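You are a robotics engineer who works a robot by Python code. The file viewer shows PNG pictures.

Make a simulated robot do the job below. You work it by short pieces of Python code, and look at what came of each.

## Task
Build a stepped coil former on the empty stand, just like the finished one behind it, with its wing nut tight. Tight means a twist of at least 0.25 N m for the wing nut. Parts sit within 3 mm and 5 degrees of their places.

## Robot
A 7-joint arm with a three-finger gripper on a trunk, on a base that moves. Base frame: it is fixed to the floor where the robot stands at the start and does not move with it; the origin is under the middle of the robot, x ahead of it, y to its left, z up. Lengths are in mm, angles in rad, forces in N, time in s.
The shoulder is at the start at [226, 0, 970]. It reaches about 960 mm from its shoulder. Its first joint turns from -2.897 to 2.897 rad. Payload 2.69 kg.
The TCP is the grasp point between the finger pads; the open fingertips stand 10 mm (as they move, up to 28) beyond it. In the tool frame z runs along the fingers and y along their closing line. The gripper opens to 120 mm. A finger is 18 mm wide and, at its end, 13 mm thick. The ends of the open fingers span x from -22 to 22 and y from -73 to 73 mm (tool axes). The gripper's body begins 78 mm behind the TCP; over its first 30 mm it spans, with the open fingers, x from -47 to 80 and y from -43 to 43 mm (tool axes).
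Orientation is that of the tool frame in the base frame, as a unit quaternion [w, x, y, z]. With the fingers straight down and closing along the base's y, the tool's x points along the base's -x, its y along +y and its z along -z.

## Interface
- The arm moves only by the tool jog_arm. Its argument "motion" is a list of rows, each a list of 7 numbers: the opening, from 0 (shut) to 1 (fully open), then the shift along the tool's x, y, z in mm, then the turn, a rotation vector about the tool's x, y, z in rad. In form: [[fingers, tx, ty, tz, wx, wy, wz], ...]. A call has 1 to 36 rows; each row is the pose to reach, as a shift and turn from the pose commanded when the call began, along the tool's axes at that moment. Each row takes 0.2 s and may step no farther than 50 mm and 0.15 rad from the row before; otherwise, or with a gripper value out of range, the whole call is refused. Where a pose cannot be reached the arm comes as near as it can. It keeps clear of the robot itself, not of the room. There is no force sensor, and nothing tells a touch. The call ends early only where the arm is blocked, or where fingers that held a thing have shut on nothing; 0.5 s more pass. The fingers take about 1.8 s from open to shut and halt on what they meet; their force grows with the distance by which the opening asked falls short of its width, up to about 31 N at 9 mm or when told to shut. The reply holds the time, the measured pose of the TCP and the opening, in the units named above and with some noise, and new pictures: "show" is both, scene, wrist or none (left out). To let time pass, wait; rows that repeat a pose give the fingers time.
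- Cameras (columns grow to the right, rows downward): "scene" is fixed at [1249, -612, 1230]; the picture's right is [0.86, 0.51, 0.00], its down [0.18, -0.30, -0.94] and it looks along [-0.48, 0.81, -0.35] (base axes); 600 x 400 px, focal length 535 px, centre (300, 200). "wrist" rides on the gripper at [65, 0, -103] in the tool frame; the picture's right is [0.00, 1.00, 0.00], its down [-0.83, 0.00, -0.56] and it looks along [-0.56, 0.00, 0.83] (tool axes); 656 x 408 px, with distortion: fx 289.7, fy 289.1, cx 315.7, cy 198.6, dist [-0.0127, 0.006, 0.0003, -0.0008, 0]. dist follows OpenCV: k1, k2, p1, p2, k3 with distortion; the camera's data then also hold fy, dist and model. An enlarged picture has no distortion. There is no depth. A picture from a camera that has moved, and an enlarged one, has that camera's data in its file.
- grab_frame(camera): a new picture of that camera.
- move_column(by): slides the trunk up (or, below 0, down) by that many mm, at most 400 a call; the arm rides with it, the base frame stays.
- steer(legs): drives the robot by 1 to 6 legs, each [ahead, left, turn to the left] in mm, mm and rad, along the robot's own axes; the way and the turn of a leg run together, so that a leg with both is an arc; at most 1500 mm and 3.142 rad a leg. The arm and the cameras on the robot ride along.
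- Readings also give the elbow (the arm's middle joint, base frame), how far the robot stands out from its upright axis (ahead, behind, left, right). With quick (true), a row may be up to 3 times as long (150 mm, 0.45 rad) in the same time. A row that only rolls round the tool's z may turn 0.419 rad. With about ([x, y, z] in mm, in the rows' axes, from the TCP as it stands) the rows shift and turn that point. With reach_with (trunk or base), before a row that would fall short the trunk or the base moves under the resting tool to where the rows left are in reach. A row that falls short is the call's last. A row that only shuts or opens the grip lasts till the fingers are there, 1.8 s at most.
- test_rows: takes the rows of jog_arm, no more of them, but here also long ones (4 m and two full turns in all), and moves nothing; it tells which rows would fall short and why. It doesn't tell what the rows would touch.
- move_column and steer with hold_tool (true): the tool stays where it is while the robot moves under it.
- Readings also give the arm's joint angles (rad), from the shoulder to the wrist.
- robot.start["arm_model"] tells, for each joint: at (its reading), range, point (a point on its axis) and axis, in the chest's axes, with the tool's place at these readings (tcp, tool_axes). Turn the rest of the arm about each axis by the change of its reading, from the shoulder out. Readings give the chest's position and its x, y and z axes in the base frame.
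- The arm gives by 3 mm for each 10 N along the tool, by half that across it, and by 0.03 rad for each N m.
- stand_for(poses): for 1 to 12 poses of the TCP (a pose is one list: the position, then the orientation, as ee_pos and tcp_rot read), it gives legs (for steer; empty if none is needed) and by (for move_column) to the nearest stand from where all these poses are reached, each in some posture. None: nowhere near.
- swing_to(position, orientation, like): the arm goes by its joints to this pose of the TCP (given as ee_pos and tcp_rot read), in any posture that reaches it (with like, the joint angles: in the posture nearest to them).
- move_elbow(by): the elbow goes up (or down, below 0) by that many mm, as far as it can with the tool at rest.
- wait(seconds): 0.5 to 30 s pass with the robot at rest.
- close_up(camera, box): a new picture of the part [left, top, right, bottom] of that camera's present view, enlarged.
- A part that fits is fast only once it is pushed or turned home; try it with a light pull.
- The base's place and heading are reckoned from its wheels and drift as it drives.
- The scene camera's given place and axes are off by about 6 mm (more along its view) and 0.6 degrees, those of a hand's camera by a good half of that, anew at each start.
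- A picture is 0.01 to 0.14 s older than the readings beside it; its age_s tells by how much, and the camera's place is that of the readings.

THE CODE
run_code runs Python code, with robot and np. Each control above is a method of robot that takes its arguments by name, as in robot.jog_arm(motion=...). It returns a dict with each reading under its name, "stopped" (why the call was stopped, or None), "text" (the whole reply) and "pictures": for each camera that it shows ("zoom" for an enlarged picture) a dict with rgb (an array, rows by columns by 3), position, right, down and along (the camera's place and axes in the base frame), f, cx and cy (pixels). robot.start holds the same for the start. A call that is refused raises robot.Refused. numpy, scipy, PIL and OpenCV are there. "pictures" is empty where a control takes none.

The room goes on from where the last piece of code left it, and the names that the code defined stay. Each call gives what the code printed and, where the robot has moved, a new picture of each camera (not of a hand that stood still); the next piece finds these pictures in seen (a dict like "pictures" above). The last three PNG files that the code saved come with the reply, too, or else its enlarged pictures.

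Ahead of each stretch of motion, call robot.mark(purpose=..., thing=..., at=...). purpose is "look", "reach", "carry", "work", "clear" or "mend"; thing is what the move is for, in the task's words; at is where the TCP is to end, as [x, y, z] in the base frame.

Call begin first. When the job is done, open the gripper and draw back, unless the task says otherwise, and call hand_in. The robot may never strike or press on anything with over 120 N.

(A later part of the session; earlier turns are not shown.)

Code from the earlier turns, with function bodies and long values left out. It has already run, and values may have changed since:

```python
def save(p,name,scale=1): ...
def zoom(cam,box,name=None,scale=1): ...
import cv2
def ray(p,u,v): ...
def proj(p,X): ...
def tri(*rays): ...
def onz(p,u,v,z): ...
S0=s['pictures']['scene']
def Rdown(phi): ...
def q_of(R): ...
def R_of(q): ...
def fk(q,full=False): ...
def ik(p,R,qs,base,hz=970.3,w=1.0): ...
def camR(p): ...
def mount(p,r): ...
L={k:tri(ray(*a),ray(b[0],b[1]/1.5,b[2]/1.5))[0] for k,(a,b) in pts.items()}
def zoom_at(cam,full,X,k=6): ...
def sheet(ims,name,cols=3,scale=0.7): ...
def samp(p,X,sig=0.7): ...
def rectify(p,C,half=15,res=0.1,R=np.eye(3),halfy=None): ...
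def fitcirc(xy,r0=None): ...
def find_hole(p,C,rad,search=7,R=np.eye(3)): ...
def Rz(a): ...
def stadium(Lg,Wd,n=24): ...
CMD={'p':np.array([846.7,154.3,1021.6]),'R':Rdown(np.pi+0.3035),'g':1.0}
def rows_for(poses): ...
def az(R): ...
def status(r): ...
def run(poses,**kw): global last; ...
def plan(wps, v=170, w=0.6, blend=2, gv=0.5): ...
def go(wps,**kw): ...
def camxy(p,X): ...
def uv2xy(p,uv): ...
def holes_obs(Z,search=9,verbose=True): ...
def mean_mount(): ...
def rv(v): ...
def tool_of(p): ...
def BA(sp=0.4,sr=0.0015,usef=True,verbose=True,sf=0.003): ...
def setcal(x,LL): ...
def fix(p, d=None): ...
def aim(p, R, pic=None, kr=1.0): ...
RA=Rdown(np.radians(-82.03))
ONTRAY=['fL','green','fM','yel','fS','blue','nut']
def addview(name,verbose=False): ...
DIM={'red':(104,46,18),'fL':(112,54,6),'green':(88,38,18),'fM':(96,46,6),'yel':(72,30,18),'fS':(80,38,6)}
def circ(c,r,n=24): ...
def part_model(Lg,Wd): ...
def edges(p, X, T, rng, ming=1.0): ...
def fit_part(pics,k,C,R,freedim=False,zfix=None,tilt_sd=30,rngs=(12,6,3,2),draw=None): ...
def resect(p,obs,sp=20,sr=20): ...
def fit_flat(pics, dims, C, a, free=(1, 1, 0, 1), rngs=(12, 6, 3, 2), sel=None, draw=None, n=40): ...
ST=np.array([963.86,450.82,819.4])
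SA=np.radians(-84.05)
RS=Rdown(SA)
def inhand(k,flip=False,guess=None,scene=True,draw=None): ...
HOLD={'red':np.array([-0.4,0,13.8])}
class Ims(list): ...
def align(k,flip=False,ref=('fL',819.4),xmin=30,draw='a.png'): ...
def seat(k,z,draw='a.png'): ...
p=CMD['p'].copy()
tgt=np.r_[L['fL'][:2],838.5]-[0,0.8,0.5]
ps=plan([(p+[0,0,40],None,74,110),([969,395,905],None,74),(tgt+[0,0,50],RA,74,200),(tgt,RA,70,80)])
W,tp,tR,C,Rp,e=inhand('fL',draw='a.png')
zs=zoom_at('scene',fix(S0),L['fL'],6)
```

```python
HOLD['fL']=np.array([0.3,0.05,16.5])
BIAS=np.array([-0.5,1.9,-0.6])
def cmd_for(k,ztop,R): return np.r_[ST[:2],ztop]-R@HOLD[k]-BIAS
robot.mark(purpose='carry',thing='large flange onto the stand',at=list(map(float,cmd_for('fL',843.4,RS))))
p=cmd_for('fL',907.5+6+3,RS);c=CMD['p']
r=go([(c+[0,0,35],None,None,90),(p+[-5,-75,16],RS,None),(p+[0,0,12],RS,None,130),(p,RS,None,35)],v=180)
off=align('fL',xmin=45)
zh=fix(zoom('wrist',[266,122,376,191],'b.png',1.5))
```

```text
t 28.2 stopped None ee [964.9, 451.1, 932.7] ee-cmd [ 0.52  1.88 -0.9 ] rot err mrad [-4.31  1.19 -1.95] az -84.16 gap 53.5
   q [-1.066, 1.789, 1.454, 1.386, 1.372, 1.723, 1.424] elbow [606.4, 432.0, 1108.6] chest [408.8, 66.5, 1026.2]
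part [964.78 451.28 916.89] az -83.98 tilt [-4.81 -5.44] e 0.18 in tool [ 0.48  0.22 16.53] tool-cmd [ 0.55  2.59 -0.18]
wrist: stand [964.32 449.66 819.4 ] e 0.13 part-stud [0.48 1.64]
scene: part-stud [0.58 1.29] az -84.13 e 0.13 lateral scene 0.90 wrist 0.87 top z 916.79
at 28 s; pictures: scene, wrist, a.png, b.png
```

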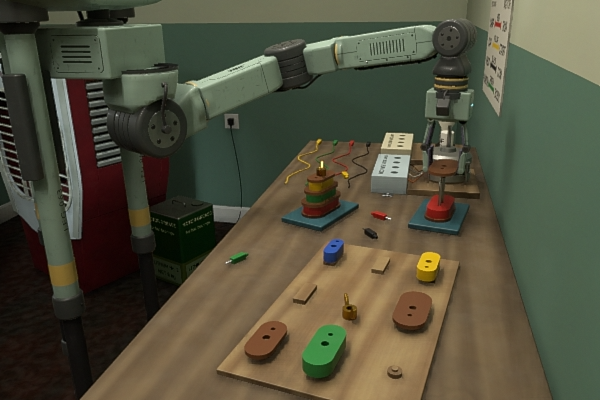

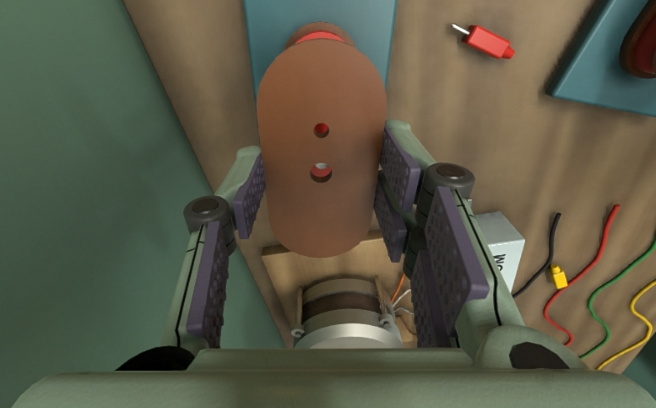

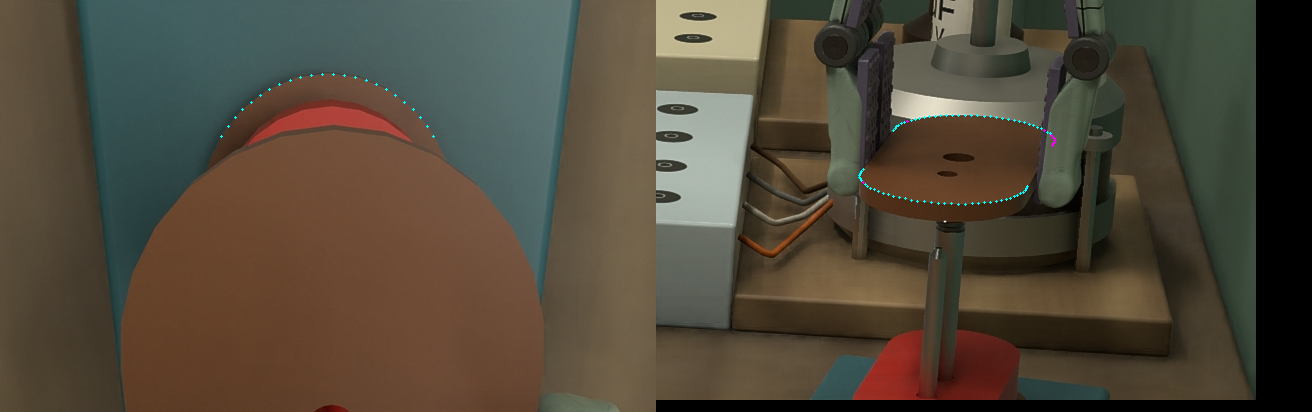

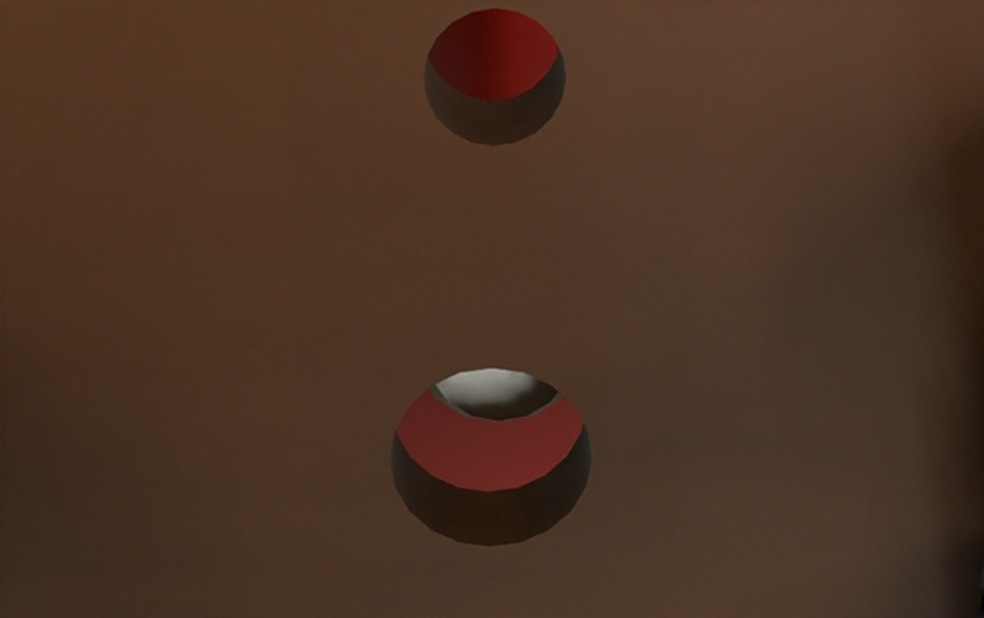

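```python
W,tp,tR,C,Rp,e=inhand('fL');print('through hole',C-(onz(zh,497/1.5,420/1.5,907.6)+4.0*RS[:,0]))
p=CMD['p']+[-0.5,-1.5,0]
r=go([(p+[0,0,-1.5],None,None,8),(p+[0,0,-7],None,None,18),(p+[0,0,-17.5],None,None,30)],blend=1)
def studcheck(k,flip=False,draw='a.png'):
    # offset of the held part from the stud, whose tip shows in or above the hole
    W,tp,tR,C,Rp,e=inhand(k,flip);HOLD[k]=tR.T@(C-tp)
    print('part',C,'az %.2f'%az(Rp),'tilt',Rp[:2,2]*1000,'e %.2f'%e,'in tool',HOLD[k],'tool-cmd',tp-CMD['p'])
    zh=fix(zoom('wrist',[266,140,376,209]));zs=fix(zoom_at('scene',fix(S0),C-[0,0,15],6));ims=Ims()
    Cs,a,e=fit_flat([zs],DIM[k],np.r_[ST[:2],C[2]],np.radians(az(Rp)),sel=lambda P:np.abs(P[:,0])>24,draw=ims,rngs=(8,5,3,2))
    T,rad,e,fr=find_hole(zh,np.r_[C[:2],907.5],4.0,3)
    d=(ST-S0['position'])[:2];d/=np.linalg.norm(d);lat=np.array([d[1],-d[0]]);v=Cs-zs['position'];off=np.zeros(2);u=T-zh['position']
    for i in range(8):
        ztop=Cs[2]+v[2]/np.linalg.norm(v[:2])*((off-(Cs-ST)[:2])@d)
        Tz=zh['position']+u*(907.5+C[2]-ztop-zh['position'][2])/u[2];off=(C-Tz)[:2]
    print('stud r %.2f fr %.2f'%(rad,fr),'part-stud',off,'top z %.2f'%ztop,'lateral scene %.2f wrist %.2f'%((Cs-ST)[:2]@lat,off@lat),'az scene %.2f'%a)
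    im=zh['rgb'].copy()
    for u,v in proj(zh,circ(T,rad)[0]): cv2.circle(im,(int(u),int(v)),1,(0,255,255),-1)
    sheet([im]+ims,draw,2,1.0);return off
off=studcheck('fL');align('fL',xmin=48,draw='b.png')
```

```text
through hole [0.36 1.46 9.34]
t 29.6 stopped None ee [963.5, 450.0, 918.1] ee-cmd [-0.38  2.28  2.  ] rot err mrad [ 0.15 -2.83  0.87] az -84.00 gap 53.5
   q [-1.077, 1.77, 1.468, 1.421, 1.388, 1.696, 1.405] elbow [603.9, 436.0, 1098.3] chest [409.2, 66.8, 1026.0]
part [964.31 448.22 900.37] az -83.70 tilt [-1.54 -8.1 ] e 0.20 in tool [ 0.52  0.14 16.49] tool-cmd [0.46 1.01 0.76]
stud r 4.01 fr 1.00 part-stud [-0.54 -0.72] top z 900.49 lateral scene -0.80 wrist -0.71 az scene -83.75
part [964.3  448.21 900.39] az -83.69 tilt [-3.48 -7.94] e 0.24 in tool [ 0.53  0.15 16.47] tool-cmd [0.46 1.01 0.76]
wrist: stand [962.29 450.63 819.4 ] e 0.01 part-stud [ 2.03 -2.41]
scene: part-stud [-0.71 -0.42] az -83.77 e 0.21 lateral scene -0.79 wrist 1.32 top z 901.18
at 30 s; pictures: scene, wrist, a.png, b.png
```

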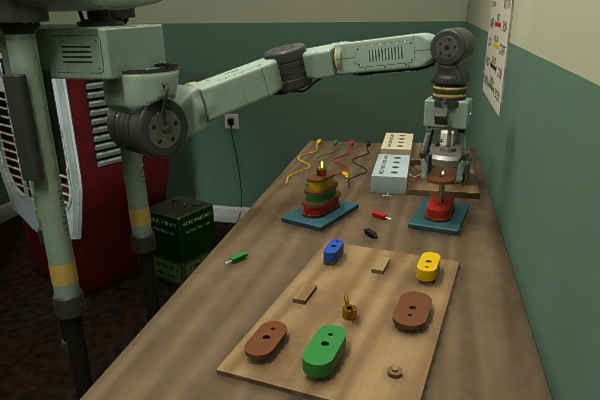

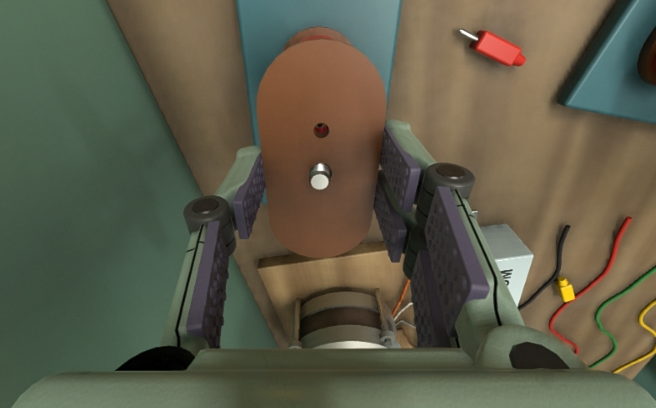

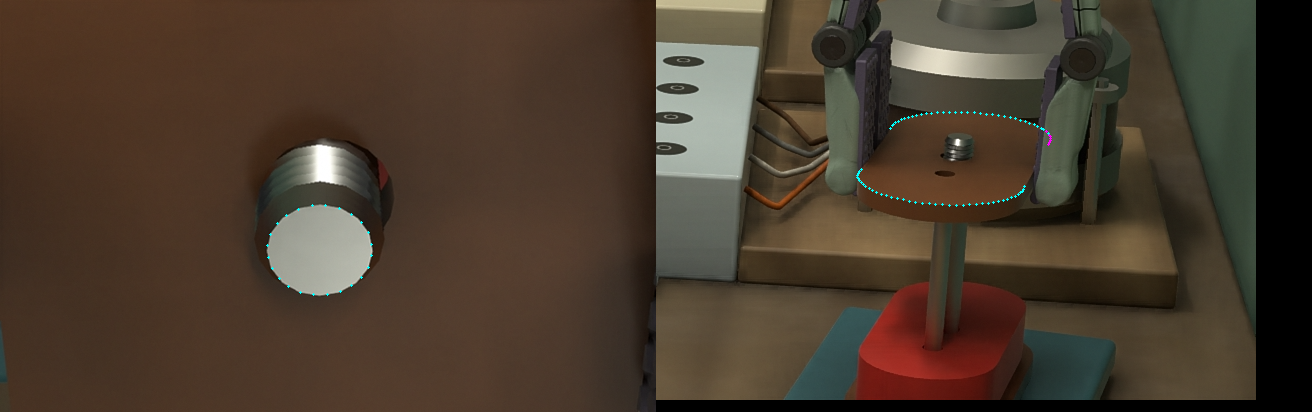

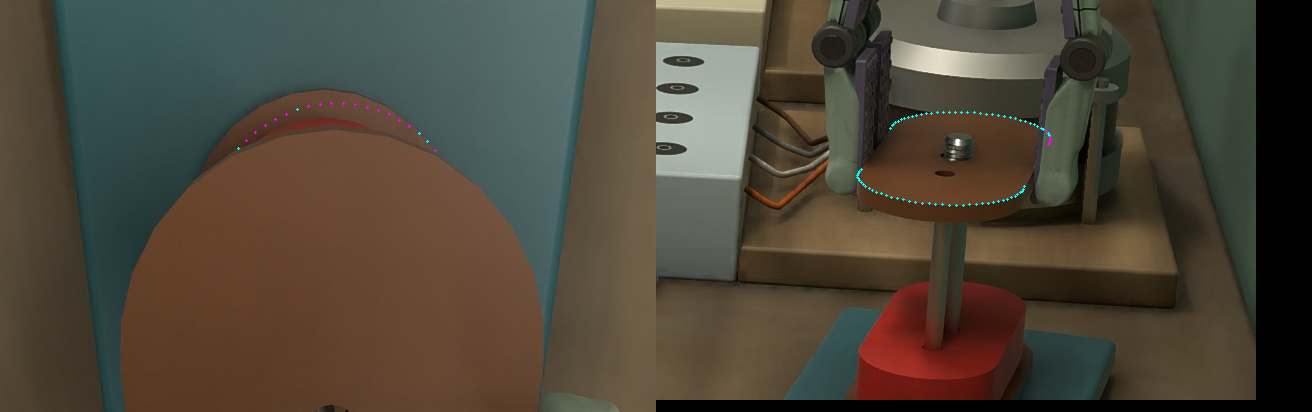

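```python
p=CMD['p']+[0.55,0.7,0]
r=go([(p+[0,0,-0.5],Rdown(SA-0.003),None,4),(p+[0,0,-7],None,None,14)],blend=1)
off=studcheck('fL')
```

```text
t 30.8 stopped None ee [963.3, 449.1, 914.7] ee-cmd [-1.13  0.68  5.6 ] rot err mrad [-1.34 -1.48  1.05] az -84.16 gap 53.5
   q [-1.075, 1.765, 1.473, 1.419, 1.393, 1.693, 1.407] elbow [605.5, 438.0, 1098.4] chest [408.3, 66.3, 1026.5]
part [964.7  449.22 898.33] az -83.78 tilt [-2.93 -7.57] e 0.18 in tool [ 0.53  0.18 16.43] tool-cmd [0.33 1.33 5.66]
stud r 4.04 fr 1.00 part-stud [-0.54 -0.7 ] top z 897.44 lateral scene -0.76 wrist -0.70 az scene -83.97
at 31 s; pictures: scene, wrist, a.png
```

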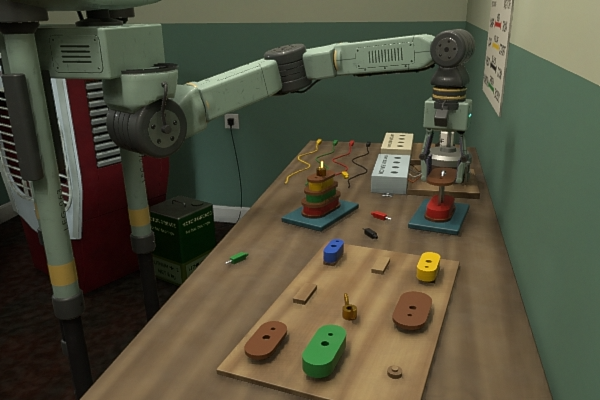

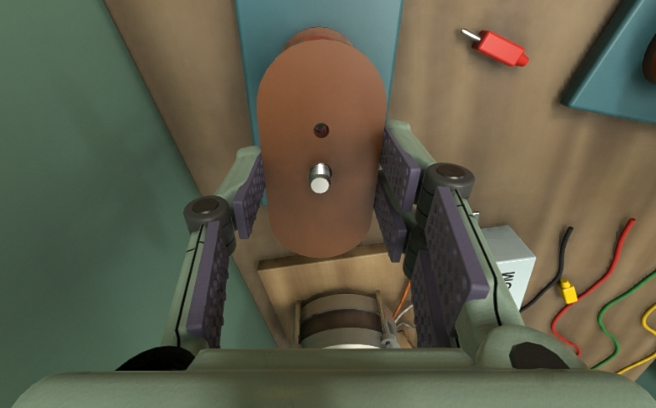

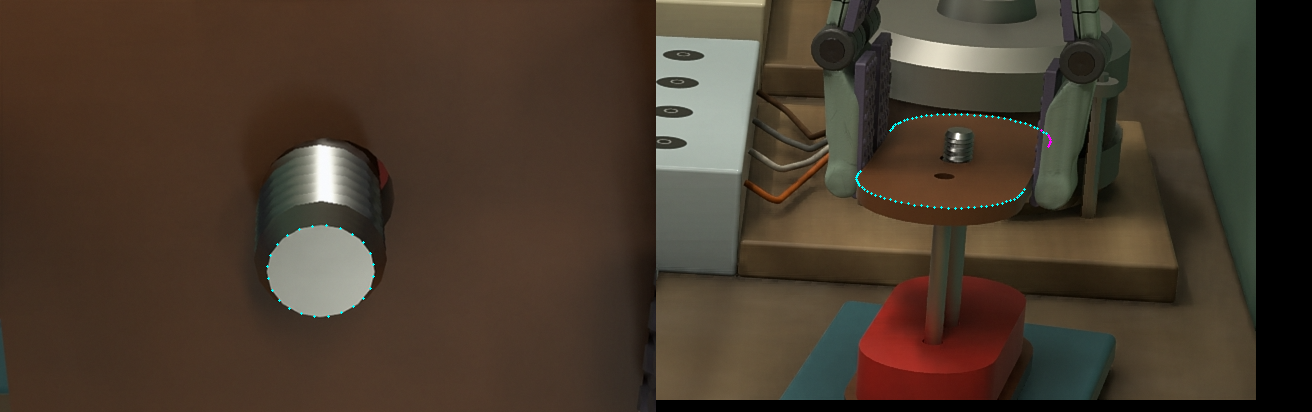

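```python
p=np.r_[CMD['p'][:2],912.8];u=np.array([0.61,0.79,0])
r=go([(p+0.4*u,None,None,20),(p+1.4*u+[0,0,-0.7],None,None,2),(p+1.2*u+[0,0,-4.5],None,None,16)],blend=1)
off=studcheck('fL')
```

```text
t 32.4 stopped None ee [964.9, 450.0, 914.5] ee-cmd [-0.26  0.63  6.2 ] rot err mrad [ 0.    0.   -0.44] az -84.25 gap 53.5
   q [-1.068, 1.765, 1.477, 1.41, 1.393, 1.695, 1.412] elbow [606.7, 432.1, 1096.2] chest [408.4, 66.8, 1025.9]
part [964.75 448.35 897.93] az -83.75 tilt [-4.08 -8.99] e 0.19 in tool [ 0.52  0.24 16.47] tool-cmd [-0.23 -0.49  6.1 ]
stud r 4.02 fr 1.00 part-stud [ 0.55 -0.57] top z 897.35 lateral scene 0.35 wrist 0.39 az scene -83.77
at 32 s; pictures: scene, wrist, a.png
```

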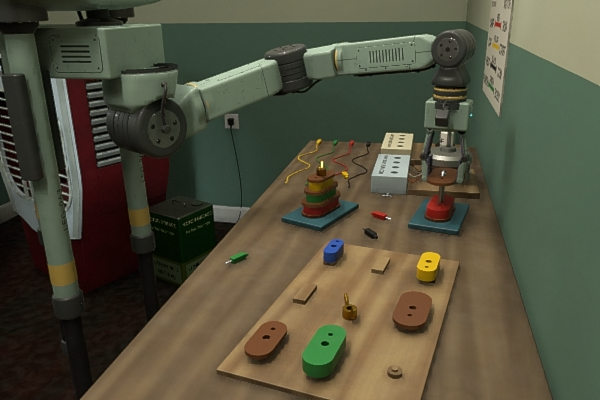

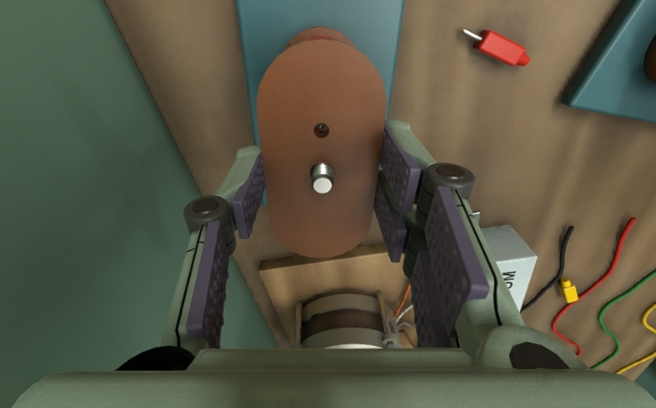

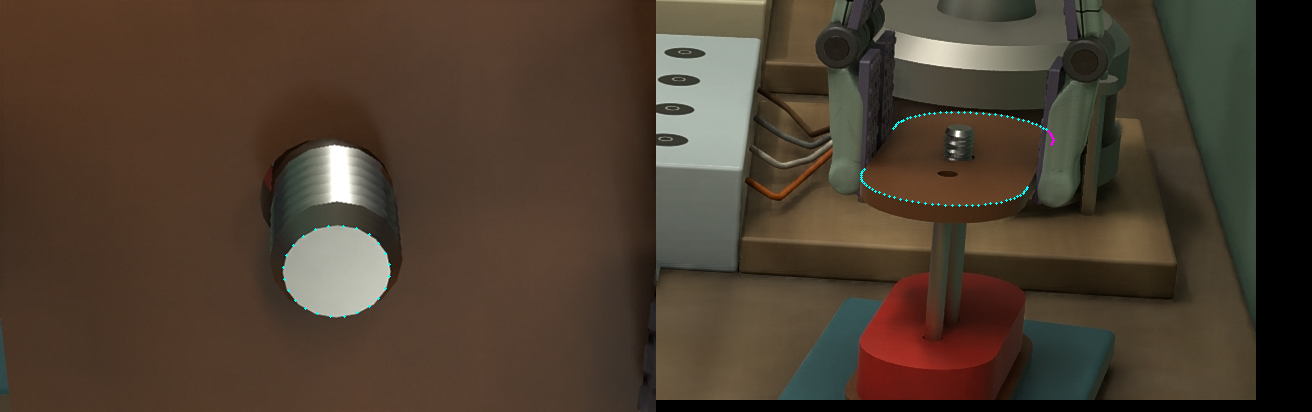

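```python
p=np.array([964.7,450.3,913.4])
r=go([(p,None,None,20),(p+[0,0.2,-1],None,None,4),(p+[0,0.2,-5],None,None,20)],blend=1)
off=studcheck('fL')
```

```text
t 33.7 stopped None ee [965.5, 451.1, 909.0] ee-cmd [0.8 0.6 0.6] rot err mrad [-2.82 -0.14  2.39] az -84.09 gap 53.5
   q [-1.073, 1.759, 1.478, 1.415, 1.395, 1.689, 1.41] elbow [608.8, 435.5, 1095.3] chest [408.3, 66.9, 1025.1]
part [965.28 449.13 893.44] az -83.84 tilt [-5.03 -4.34] e 0.24 in tool [ 0.52  0.21 16.42] tool-cmd [ 0.72 -0.78  1.46]
stud r 4.01 fr 1.00 part-stud [ 0.5  -0.16] top z 892.99 lateral scene 0.49 wrist 0.44 az scene -83.98
at 34 s; pictures: scene, wrist, a.png
```

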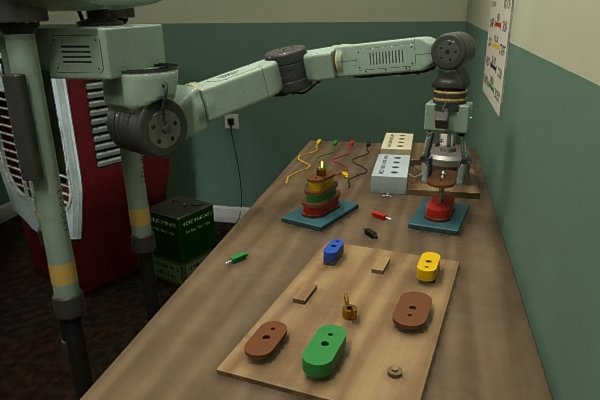

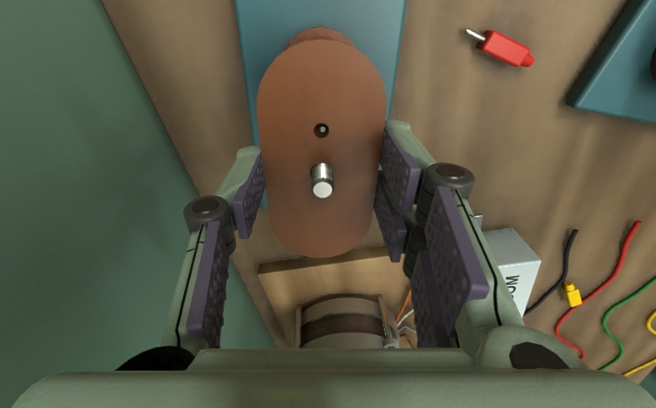

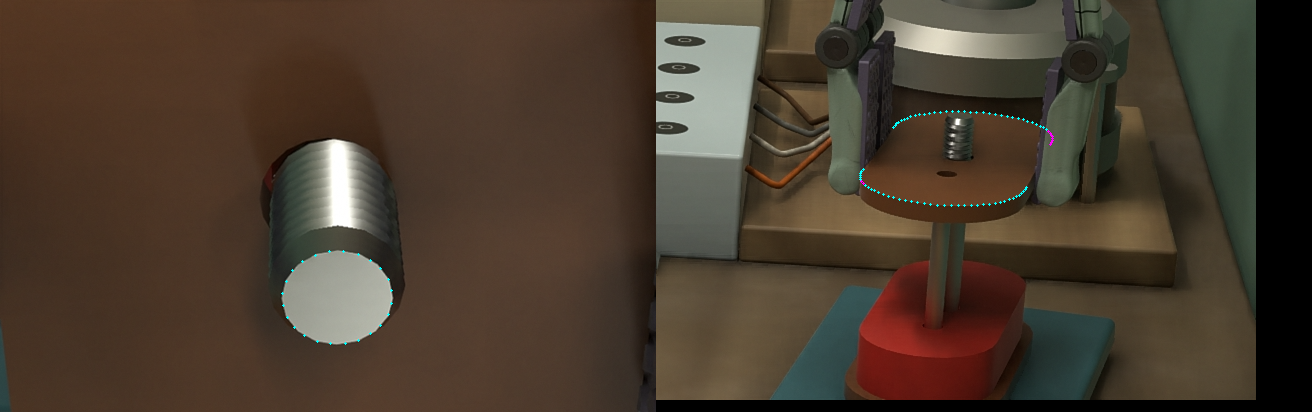

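```python
r=go([([964.1,450.4,904],None,None,20),([963.9,450.1,865],None,None,55),([963.9,450.1,859.2],None,None,20)],blend=1)
W,tp,tR,C,Rp,e=inhand('fL');print(C,az(Rp),Rp[:,2]*1000,e,tR.T@(C-tp))
seat('fL',843.4)
```

```text
t 35.4 stopped None ee [964.8, 450.7, 860.2] ee-cmd [0.9 0.6 1. ] rot err mrad [-4.16 -1.63 -0.44] az -84.25 gap 53.5
   q [-1.086, 1.696, 1.532, 1.452, 1.445, 1.623, 1.401] elbow [604.9, 443.5, 1072.4] chest [408.2, 66.6, 1025.2]
[964.52 450.59 844.02] -84.02199482199096 [ -4.86  -3.93 999.98] 0.23500633998953932 [ 0.55  0.2  16.46]
seat fL [0.41 0.   0.33] az -84.15 e 0.14
at 35 s; pictures: scene, wrist, a.png
```

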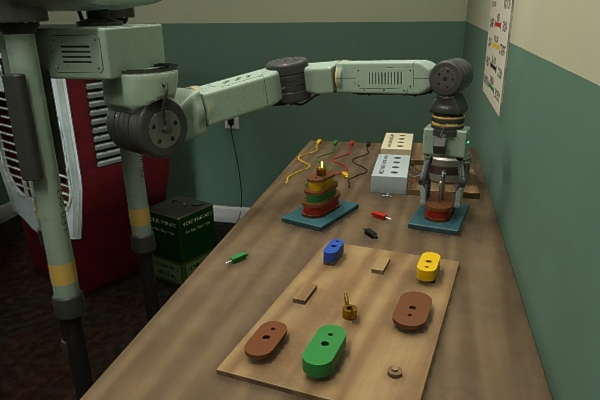

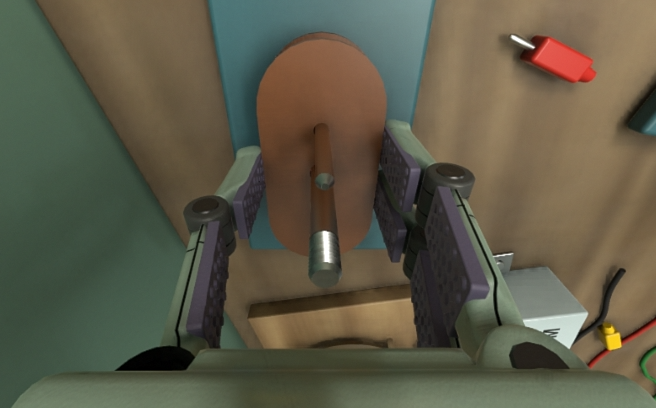

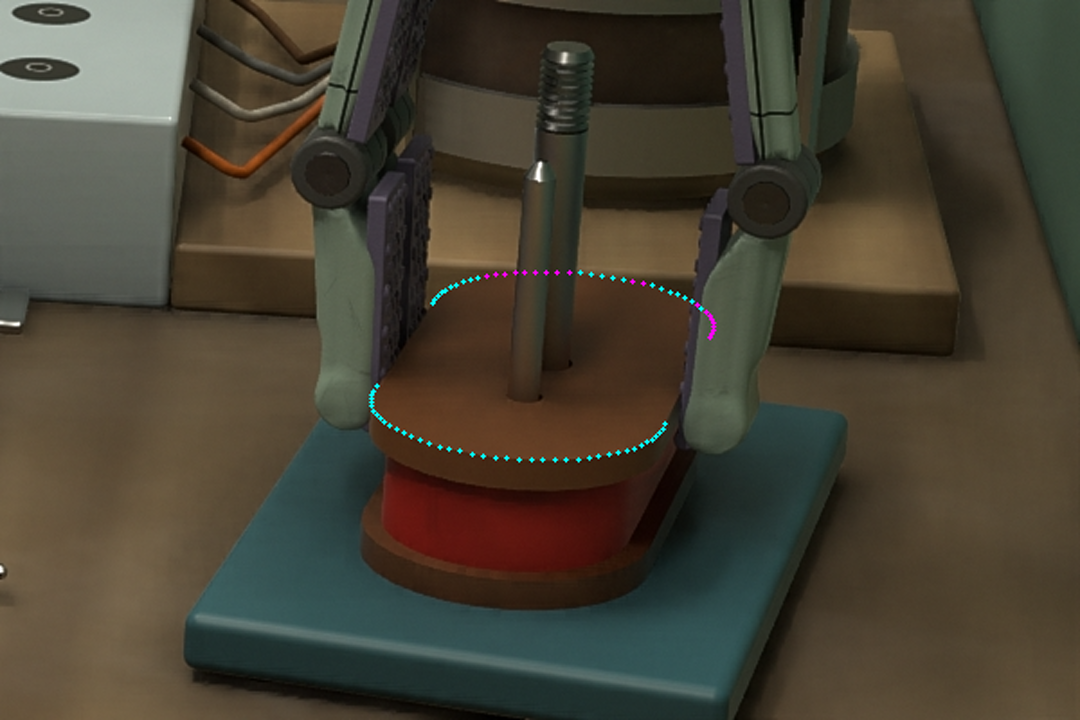

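```python
robot.mark(purpose='clear',thing='large flange',at=[969,395,910])
p=CMD['p'].copy()
r=run([(p,CMD['R'],68/120)])
tgt=np.r_[L['green'][:2],847]-[0.3,0.2,0.6]
RB=Rdown(np.radians(97.97))
ps=plan([(p+[0,0,35],None,None,110),([969,395,910],None,None),([975,145,910],Rdown(np.radians(7)),None),(tgt+[0,0,55],RB,60),(tgt,RB,54,80)],v=200,w=0.72)
print(len(ps));print(robot.test_rows(motion=rows_for(ps[-36:]))['text'])
```

```text
t 35.9 stopped None ee [962.6, 452.5, 858.5] ee-cmd [-1.3  2.4 -0.7] rot err mrad [-1.34 -1.48  3.87] az -84.00 gap 68.3
   q [-1.087, 1.695, 1.532, 1.452, 1.447, 1.621, 1.403] elbow [602.8, 443.7, 1070.7] chest [408.2, 66.8, 1025.1]
31
would fall short: row 27, 28, 29, 30, 31 (row 27: joint 7 at its end (1 is at the shoulder); short by 1.0 mm and 0.297 rad; another posture of the arm reaches the last pose; with reach_with the robot looks for a place from which the rows are in reach)
at 36 s; pictures: scene, wrist
```

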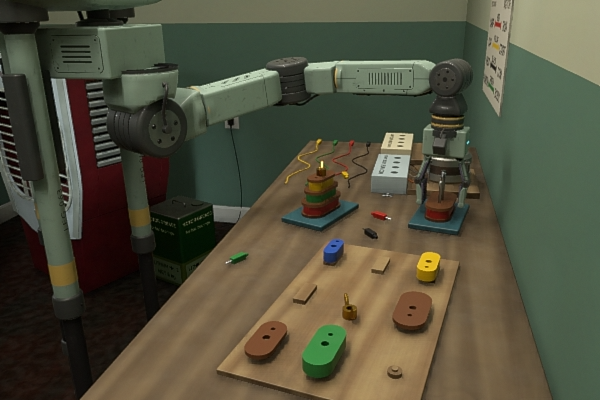

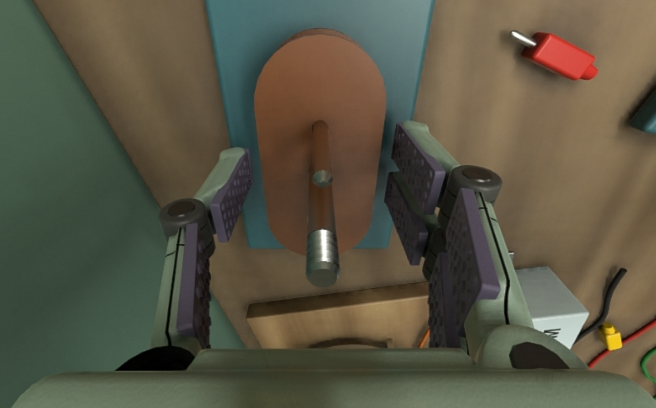

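```python
robot.mark(purpose='reach',thing='green step',at=list(map(float,tgt)))
ps=plan([(p+[0,0,35],None,None,110),([969,395,905],None,None),(tgt+[0,0,52],RA,62),(tgt,RA,54,80)],v=220)
r=run(ps+[(tgt,RA,28/120)])
ONTRAY.remove('green')
V=addview('green grip')
HOLD['green']=np.array([0,0,13.7])
W,tp,tR,C,Rp,e=inhand('green',flip=True,draw='a.png');print(C,az(Rp),Rp[:,2]*1000,e,tR.T@(C-tp))
```

```text
t 41.0 stopped None ee [980.4, -106.2, 847.2] ee-cmd [ 0.16 -0.95  0.8 ] rot err mrad [1.31 1.51 3.81] az -81.81 gap 37.9
   q [-0.164, 1.805, 1.625, 1.728, 1.346, 1.484, 0.185] elbow [833.2, 224.1, 1107.6] chest [408.2, 66.8, 1025.1]
green grip ['fS', 'fS_s', 'nut']
[ 981.51 -105.25  833.72] 98.54014355648854 [ -4.07  -0.42 999.99] 0.2238758110941197 [-0.3   0.07 13.87]
at 41 s; pictures: scene, wrist, a.png
```

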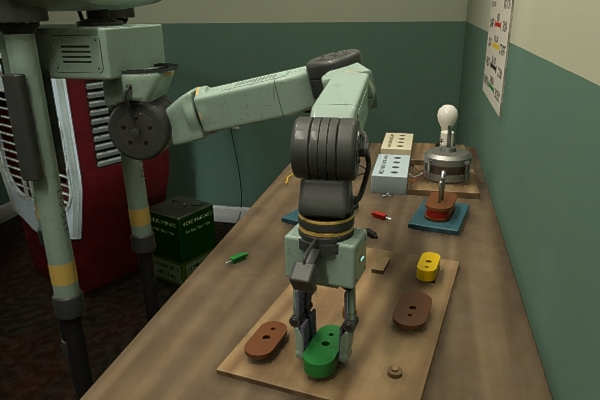

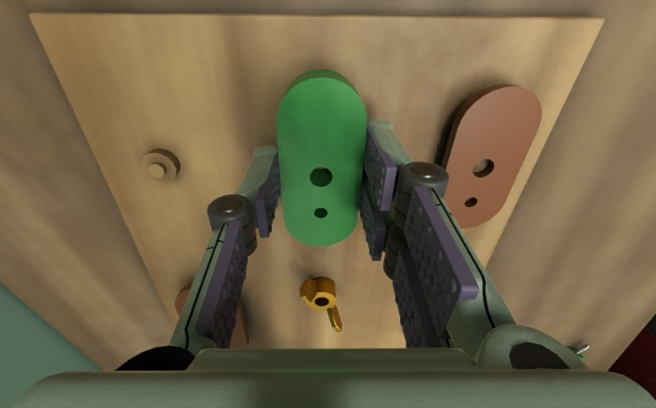

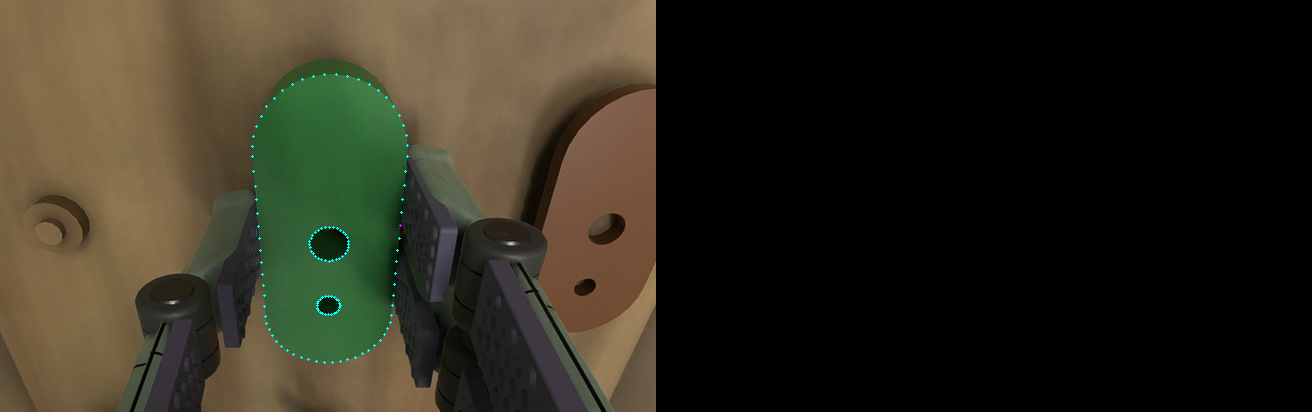

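```python
HOLD['green']=np.array([-0.4,0.07,13.9]);BIAS=np.array([-0.1,1.8,-0.4])
RS2=Rdown(SA+np.pi)
p=cmd_for('green',907.5+18+3,RS2);c=CMD['p']
ps=plan([(c+[0,0,40],None,None,90),([972,130,925],Rdown(np.radians(7)),None),(p+[1,-85,14],RS2,None),(p+[0,0,11],RS2,None,130),(p,RS2,None,35)],v=200,w=0.72)
tr=robot.test_rows(motion=rows_for(ps))['text'];print(len(ps),tr)
if tr.startswith('every'):
    robot.mark(purpose='carry',thing='green step onto the stand',at=list(map(float,cmd_for('green',861.4,RS2))))
    r=run(ps)
    off=align('green',flip=True,ref=('fL',843.4),xmin=32)
    zb=fix(zoom('wrist',[250,0,390,88],'b.png',1.8))
```

```text
31 every row is in reach
t 47.5 stopped None ee [963.6, 449.0, 944.9] ee-cmd [-0.25 -0.41  2.1 ] rot err mrad [ 0.    0.   -0.61] az 95.91 gap 37.9
   q [-1.068, 1.918, 1.574, 1.381, 1.227, 1.632, -1.689] elbow [604.7, 422.2, 1145.2] chest [408.3, 66.8, 1024.6]
part [963.53 447.41 931.96] az -83.90 tilt [1.93 4.87] e 0.21 in tool [-0.34  0.05 14.01] tool-cmd [-0.39 -1.63  3.17]
wrist: stand [963.23 450.17 843.4 ] e 0.22 part-stud [ 0.28 -2.8 ]
scene: part-stud [ 1.62 -6.63] az -84.44 e 0.15 lateral scene -0.15 wrist -0.43 top z 930.84
at 48 s; pictures: scene, wrist, a.png, b.png
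```

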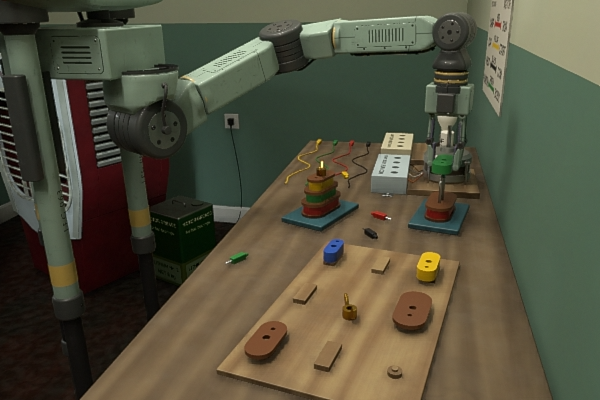

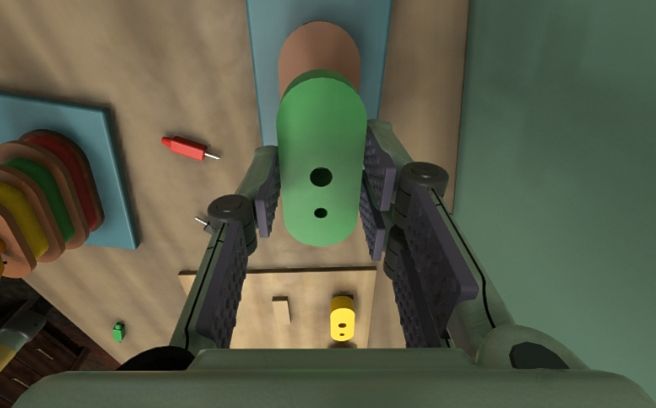

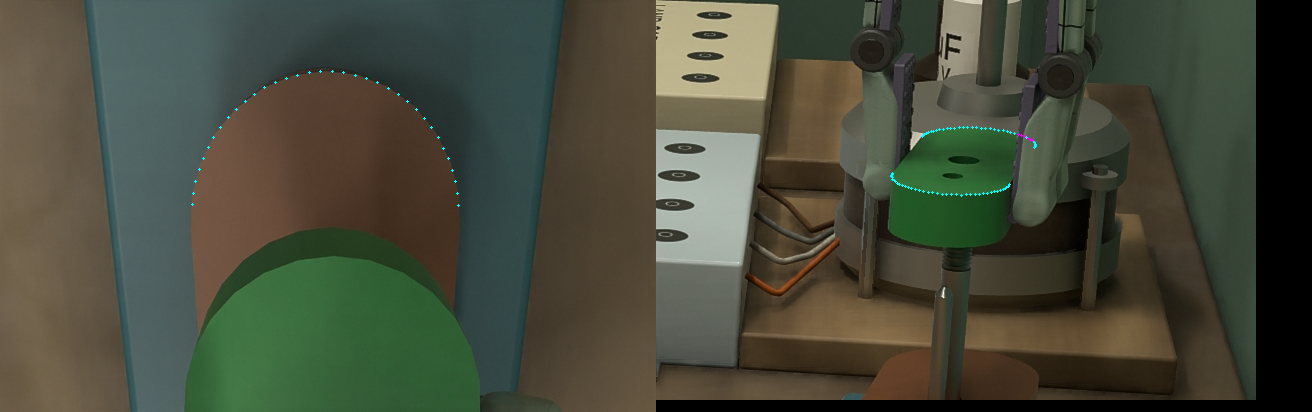

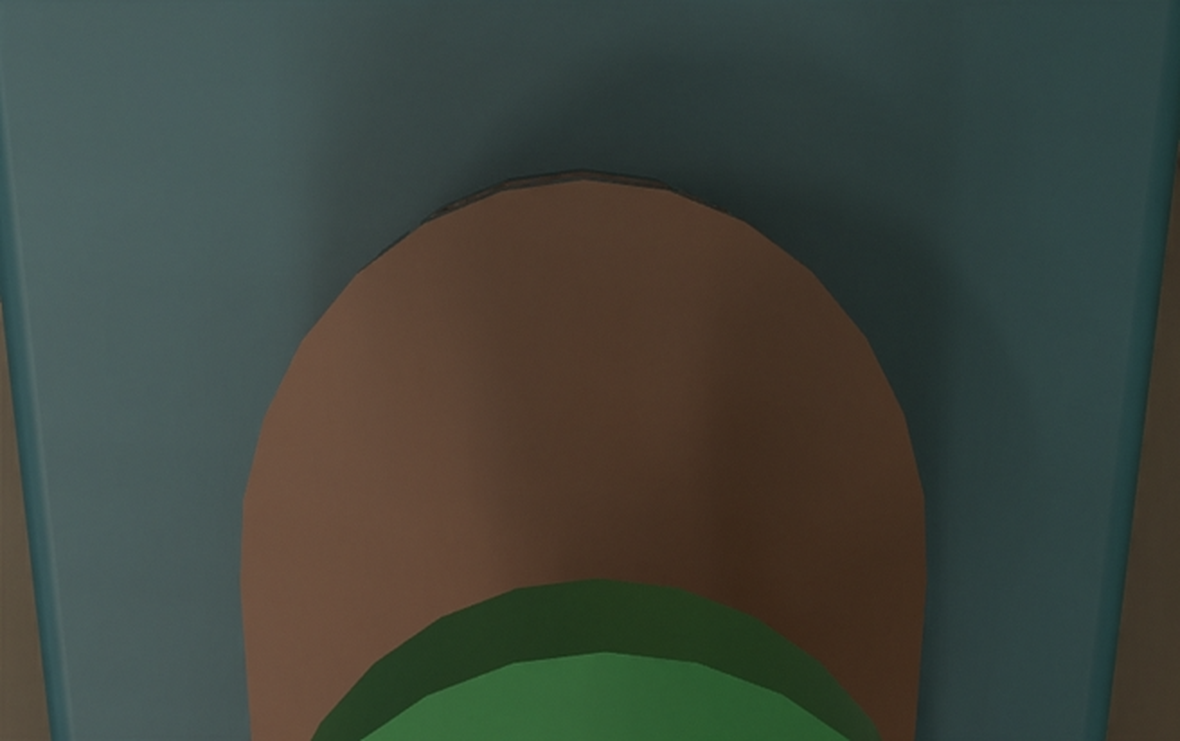

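```python
r=go([(CMD['p']+[-0.5,2.7,-3.3],Rdown(SA+np.pi+0.003),None,15)],blend=1)
off=align('green',flip=True,ref=('fL',843.4),xmin=32)
```

```text
t 48.4 stopped None ee [962.5, 451.6, 938.8] ee-cmd [-0.85 -0.51 -0.7 ] rot err mrad [-1.34 -1.49  3.52] az 96.32 gap 37.9
   q [-1.072, 1.911, 1.581, 1.379, 1.232, 1.625, -1.691] elbow [605.2, 422.6, 1145.8] chest [408.2, 66.8, 1024.7]
part [963.05 452.31 924.76] az -83.52 tilt [0.6  1.85] e 0.23 in tool [-0.35  0.05 14.02] tool-cmd [-0.38  0.53 -0.72]
wrist: stand [963.88 451.69 843.4 ] e 0.25 part-stud [-0.84  0.6 ]
scene: part-stud [-1.51  4.49] az -83.49 e 0.12 lateral scene -0.30 wrist -0.65 top z 925.84
at 48 s; pictures: scene, wrist, a.png
```

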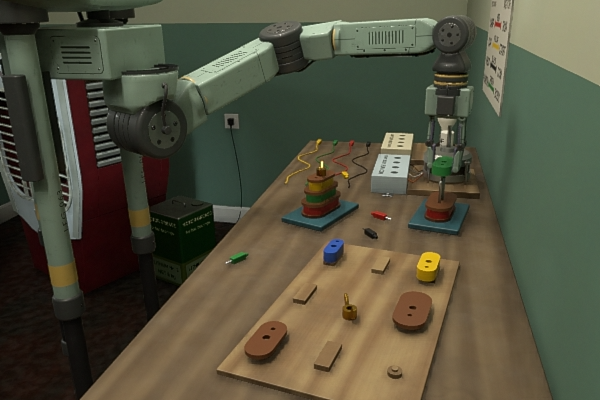

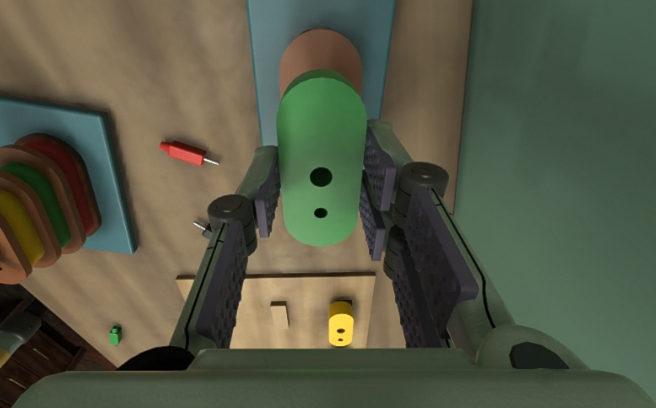

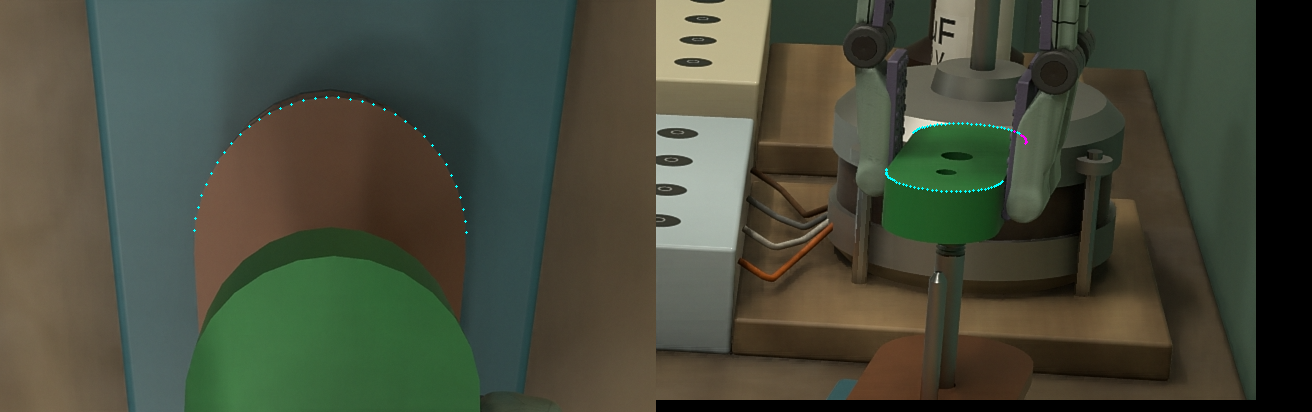

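```python
p=np.array([963.65,451.75,CMD['p'][2]])
r=go([(p+[0,0,-1],RS2,None,10),(p+[0,0,-5],None,None,18),(np.r_[p[:2],919],None,None,28)],blend=1)
off=studcheck('green',flip=True)
```

```text
t 50.2 stopped None ee [964.5, 450.0, 918.2] ee-cmd [ 0.85 -1.75 -0.8 ] rot err mrad [ 0.    0.   -1.95] az 95.84 gap 37.9
   q [-1.073, 1.887, 1.602, 1.401, 1.253, 1.593, -1.695] elbow [604.5, 427.7, 1136.4] chest [408.2, 66.8, 1024.6]
part [965.23 451.81 905.02] az -84.04 tilt [-0.19  7.28] e 0.21 in tool [-0.25  0.   13.78] tool-cmd [ 1.59  0.33 -0.2 ]
stud r 4.01 fr 1.00 part-stud [0.27 0.8 ] top z 905.02 lateral scene -1.33 wrist 0.46 az scene -79.77
at 50 s; pictures: scene, wrist, a.png
```

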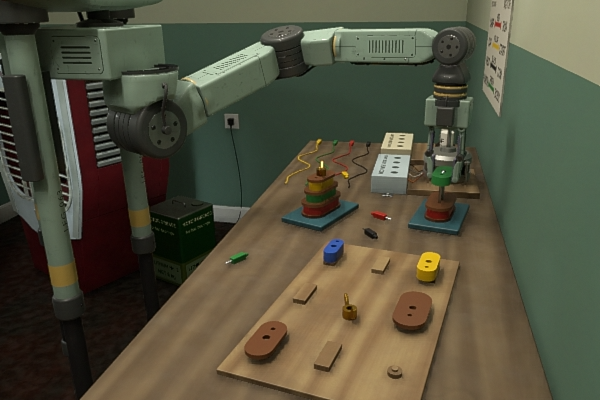

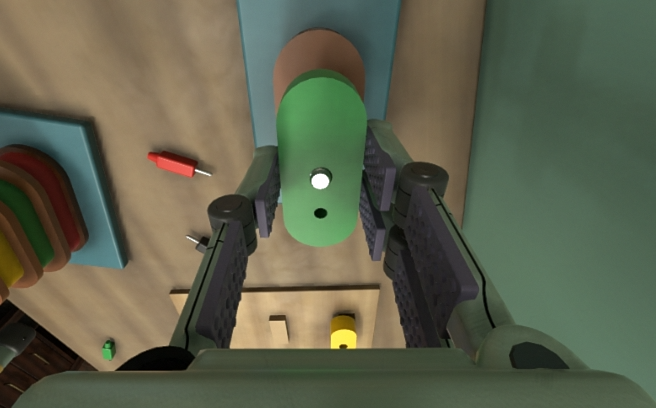

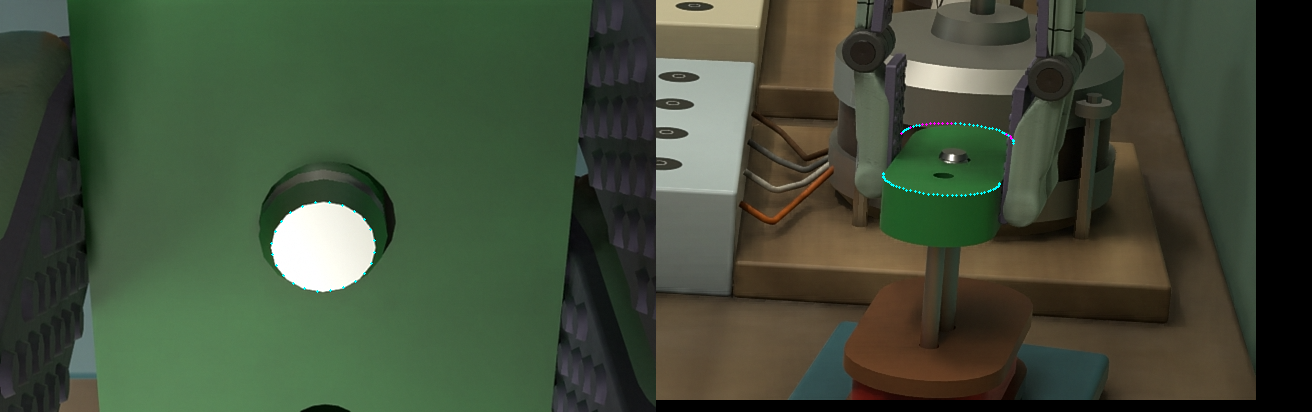

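```python
r=go([([963.4,451.4,914],None,None,22),([963.3,451.3,880],None,None,55),([963.3,451.3,874.5],None,None,20)],blend=1)
W,tp,tR,C,Rp,e=inhand('green',flip=True);print(C,az(Rp),Rp[:,2]*1000,e,tR.T@(C-tp))
seat('green',861.4)
```

```text
t 51.7 stopped None ee [963.7, 450.2, 875.0] ee-cmd [ 0.4 -1.1  0.5] rot err mrad [-2.83 -0.15 -1.95] az 95.84 gap 37.9
   q [-1.082, 1.834, 1.646, 1.442, 1.295, 1.531, -1.712] elbow [602.3, 431.3, 1112.9] chest [408.2, 66.6, 1024.7]
[963.84 451.5  862.18] -84.07484747675119 [  4.82  10.42 999.93] 0.15574444652425845 [-0.2   0.04 13.73]
seat green [0.63 0.   1.02] az -85.13 e 0.13
at 52 s; pictures: scene, wrist, a.png
```

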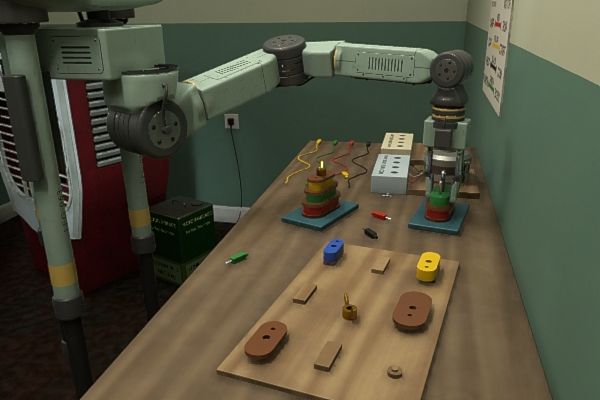

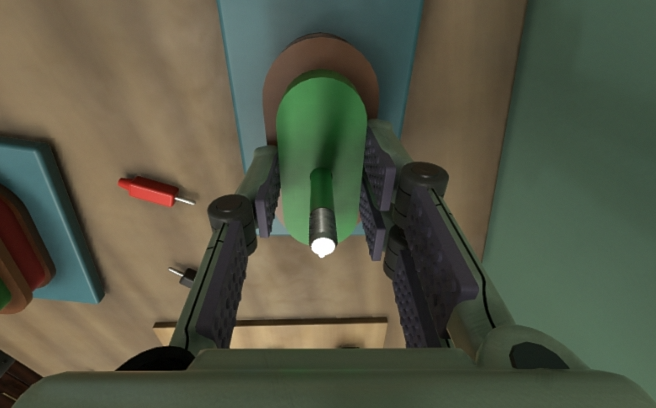

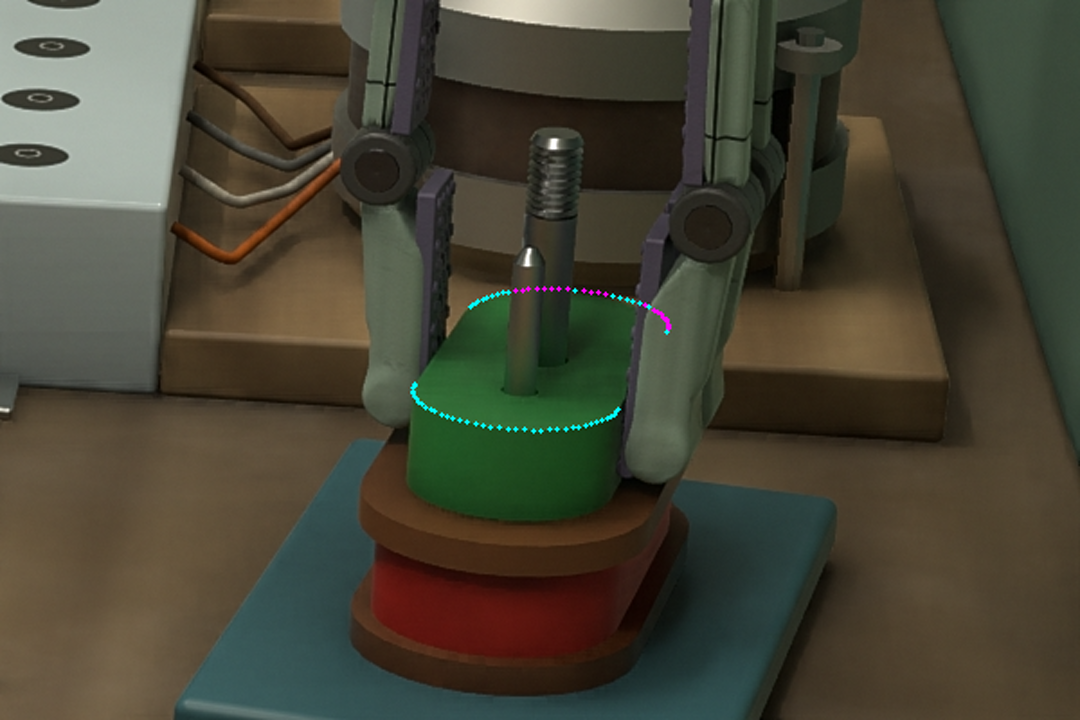

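```python
robot.mark(purpose='clear',thing='green step',at=[969,392,925])
p=CMD['p'].copy()
r=run([(p,CMD['R'],54/120)])
tgt=np.r_[L['fM'][:2],838.5]-[0,0.4,0.2]
robot.mark(purpose='reach',thing='middle flange',at=list(map(float,tgt)))
ps=plan([(p+[0,0,35],None,66,110),([969,392,925],None,None),([1000,220,912],Rdown(np.radians(7)),None),(tgt+[0,0,52],RA,66),(tgt,RA,62,80)],v=200,w=0.73)
r=run(ps+[(tgt,RA,36/120)])
ONTRAY.remove('fM')
V=addview('fM grip')
HOLD['fM']=np.array([0,0,16.8])
W,tp,tR,C,Rp,e=inhand('fM',draw='a.png');print(C,az(Rp),Rp[:,2]*1000,e,tR.T@(C-tp))
seat('green',861.4,'b.png')
```

```text
t 52.5 stopped None ee [964.7, 453.5, 875.2] ee-cmd [1.4 2.2 0.7] rot err mrad [ 0.    0.   -1.95] az 95.84 gap 53.9
   q [-1.08, 1.834, 1.649, 1.438, 1.299, 1.529, -1.71] elbow [602.3, 431.3, 1112.9] chest [408.3, 66.9, 1024.6]
t 59.7 stopped None ee [1043.0, 48.3, 839.7] ee-cmd [1.16 0.58 1.4 ] rot err mrad [ 4.53 -3.94  3.81] az -81.81 gap 45.9
   q [-0.428, 1.665, 1.534, 1.641, 1.478, 1.604, 0.517] elbow [792.6, 310.2, 1062.4] chest [408.2, 66.8, 1025.1]
fM grip ['yel', 'yel_s', 'nut']
[1042.4    48.23  821.53] -81.6426930668551 [  4.42  -3.69 999.98] 0.22176635638257125 [ 0.18  0.07 17.28]
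seat green [0.05 0.   0.25] az -83.97 e 0.10
at 60 s; pictures: scene, wrist, a.png, b.png
```

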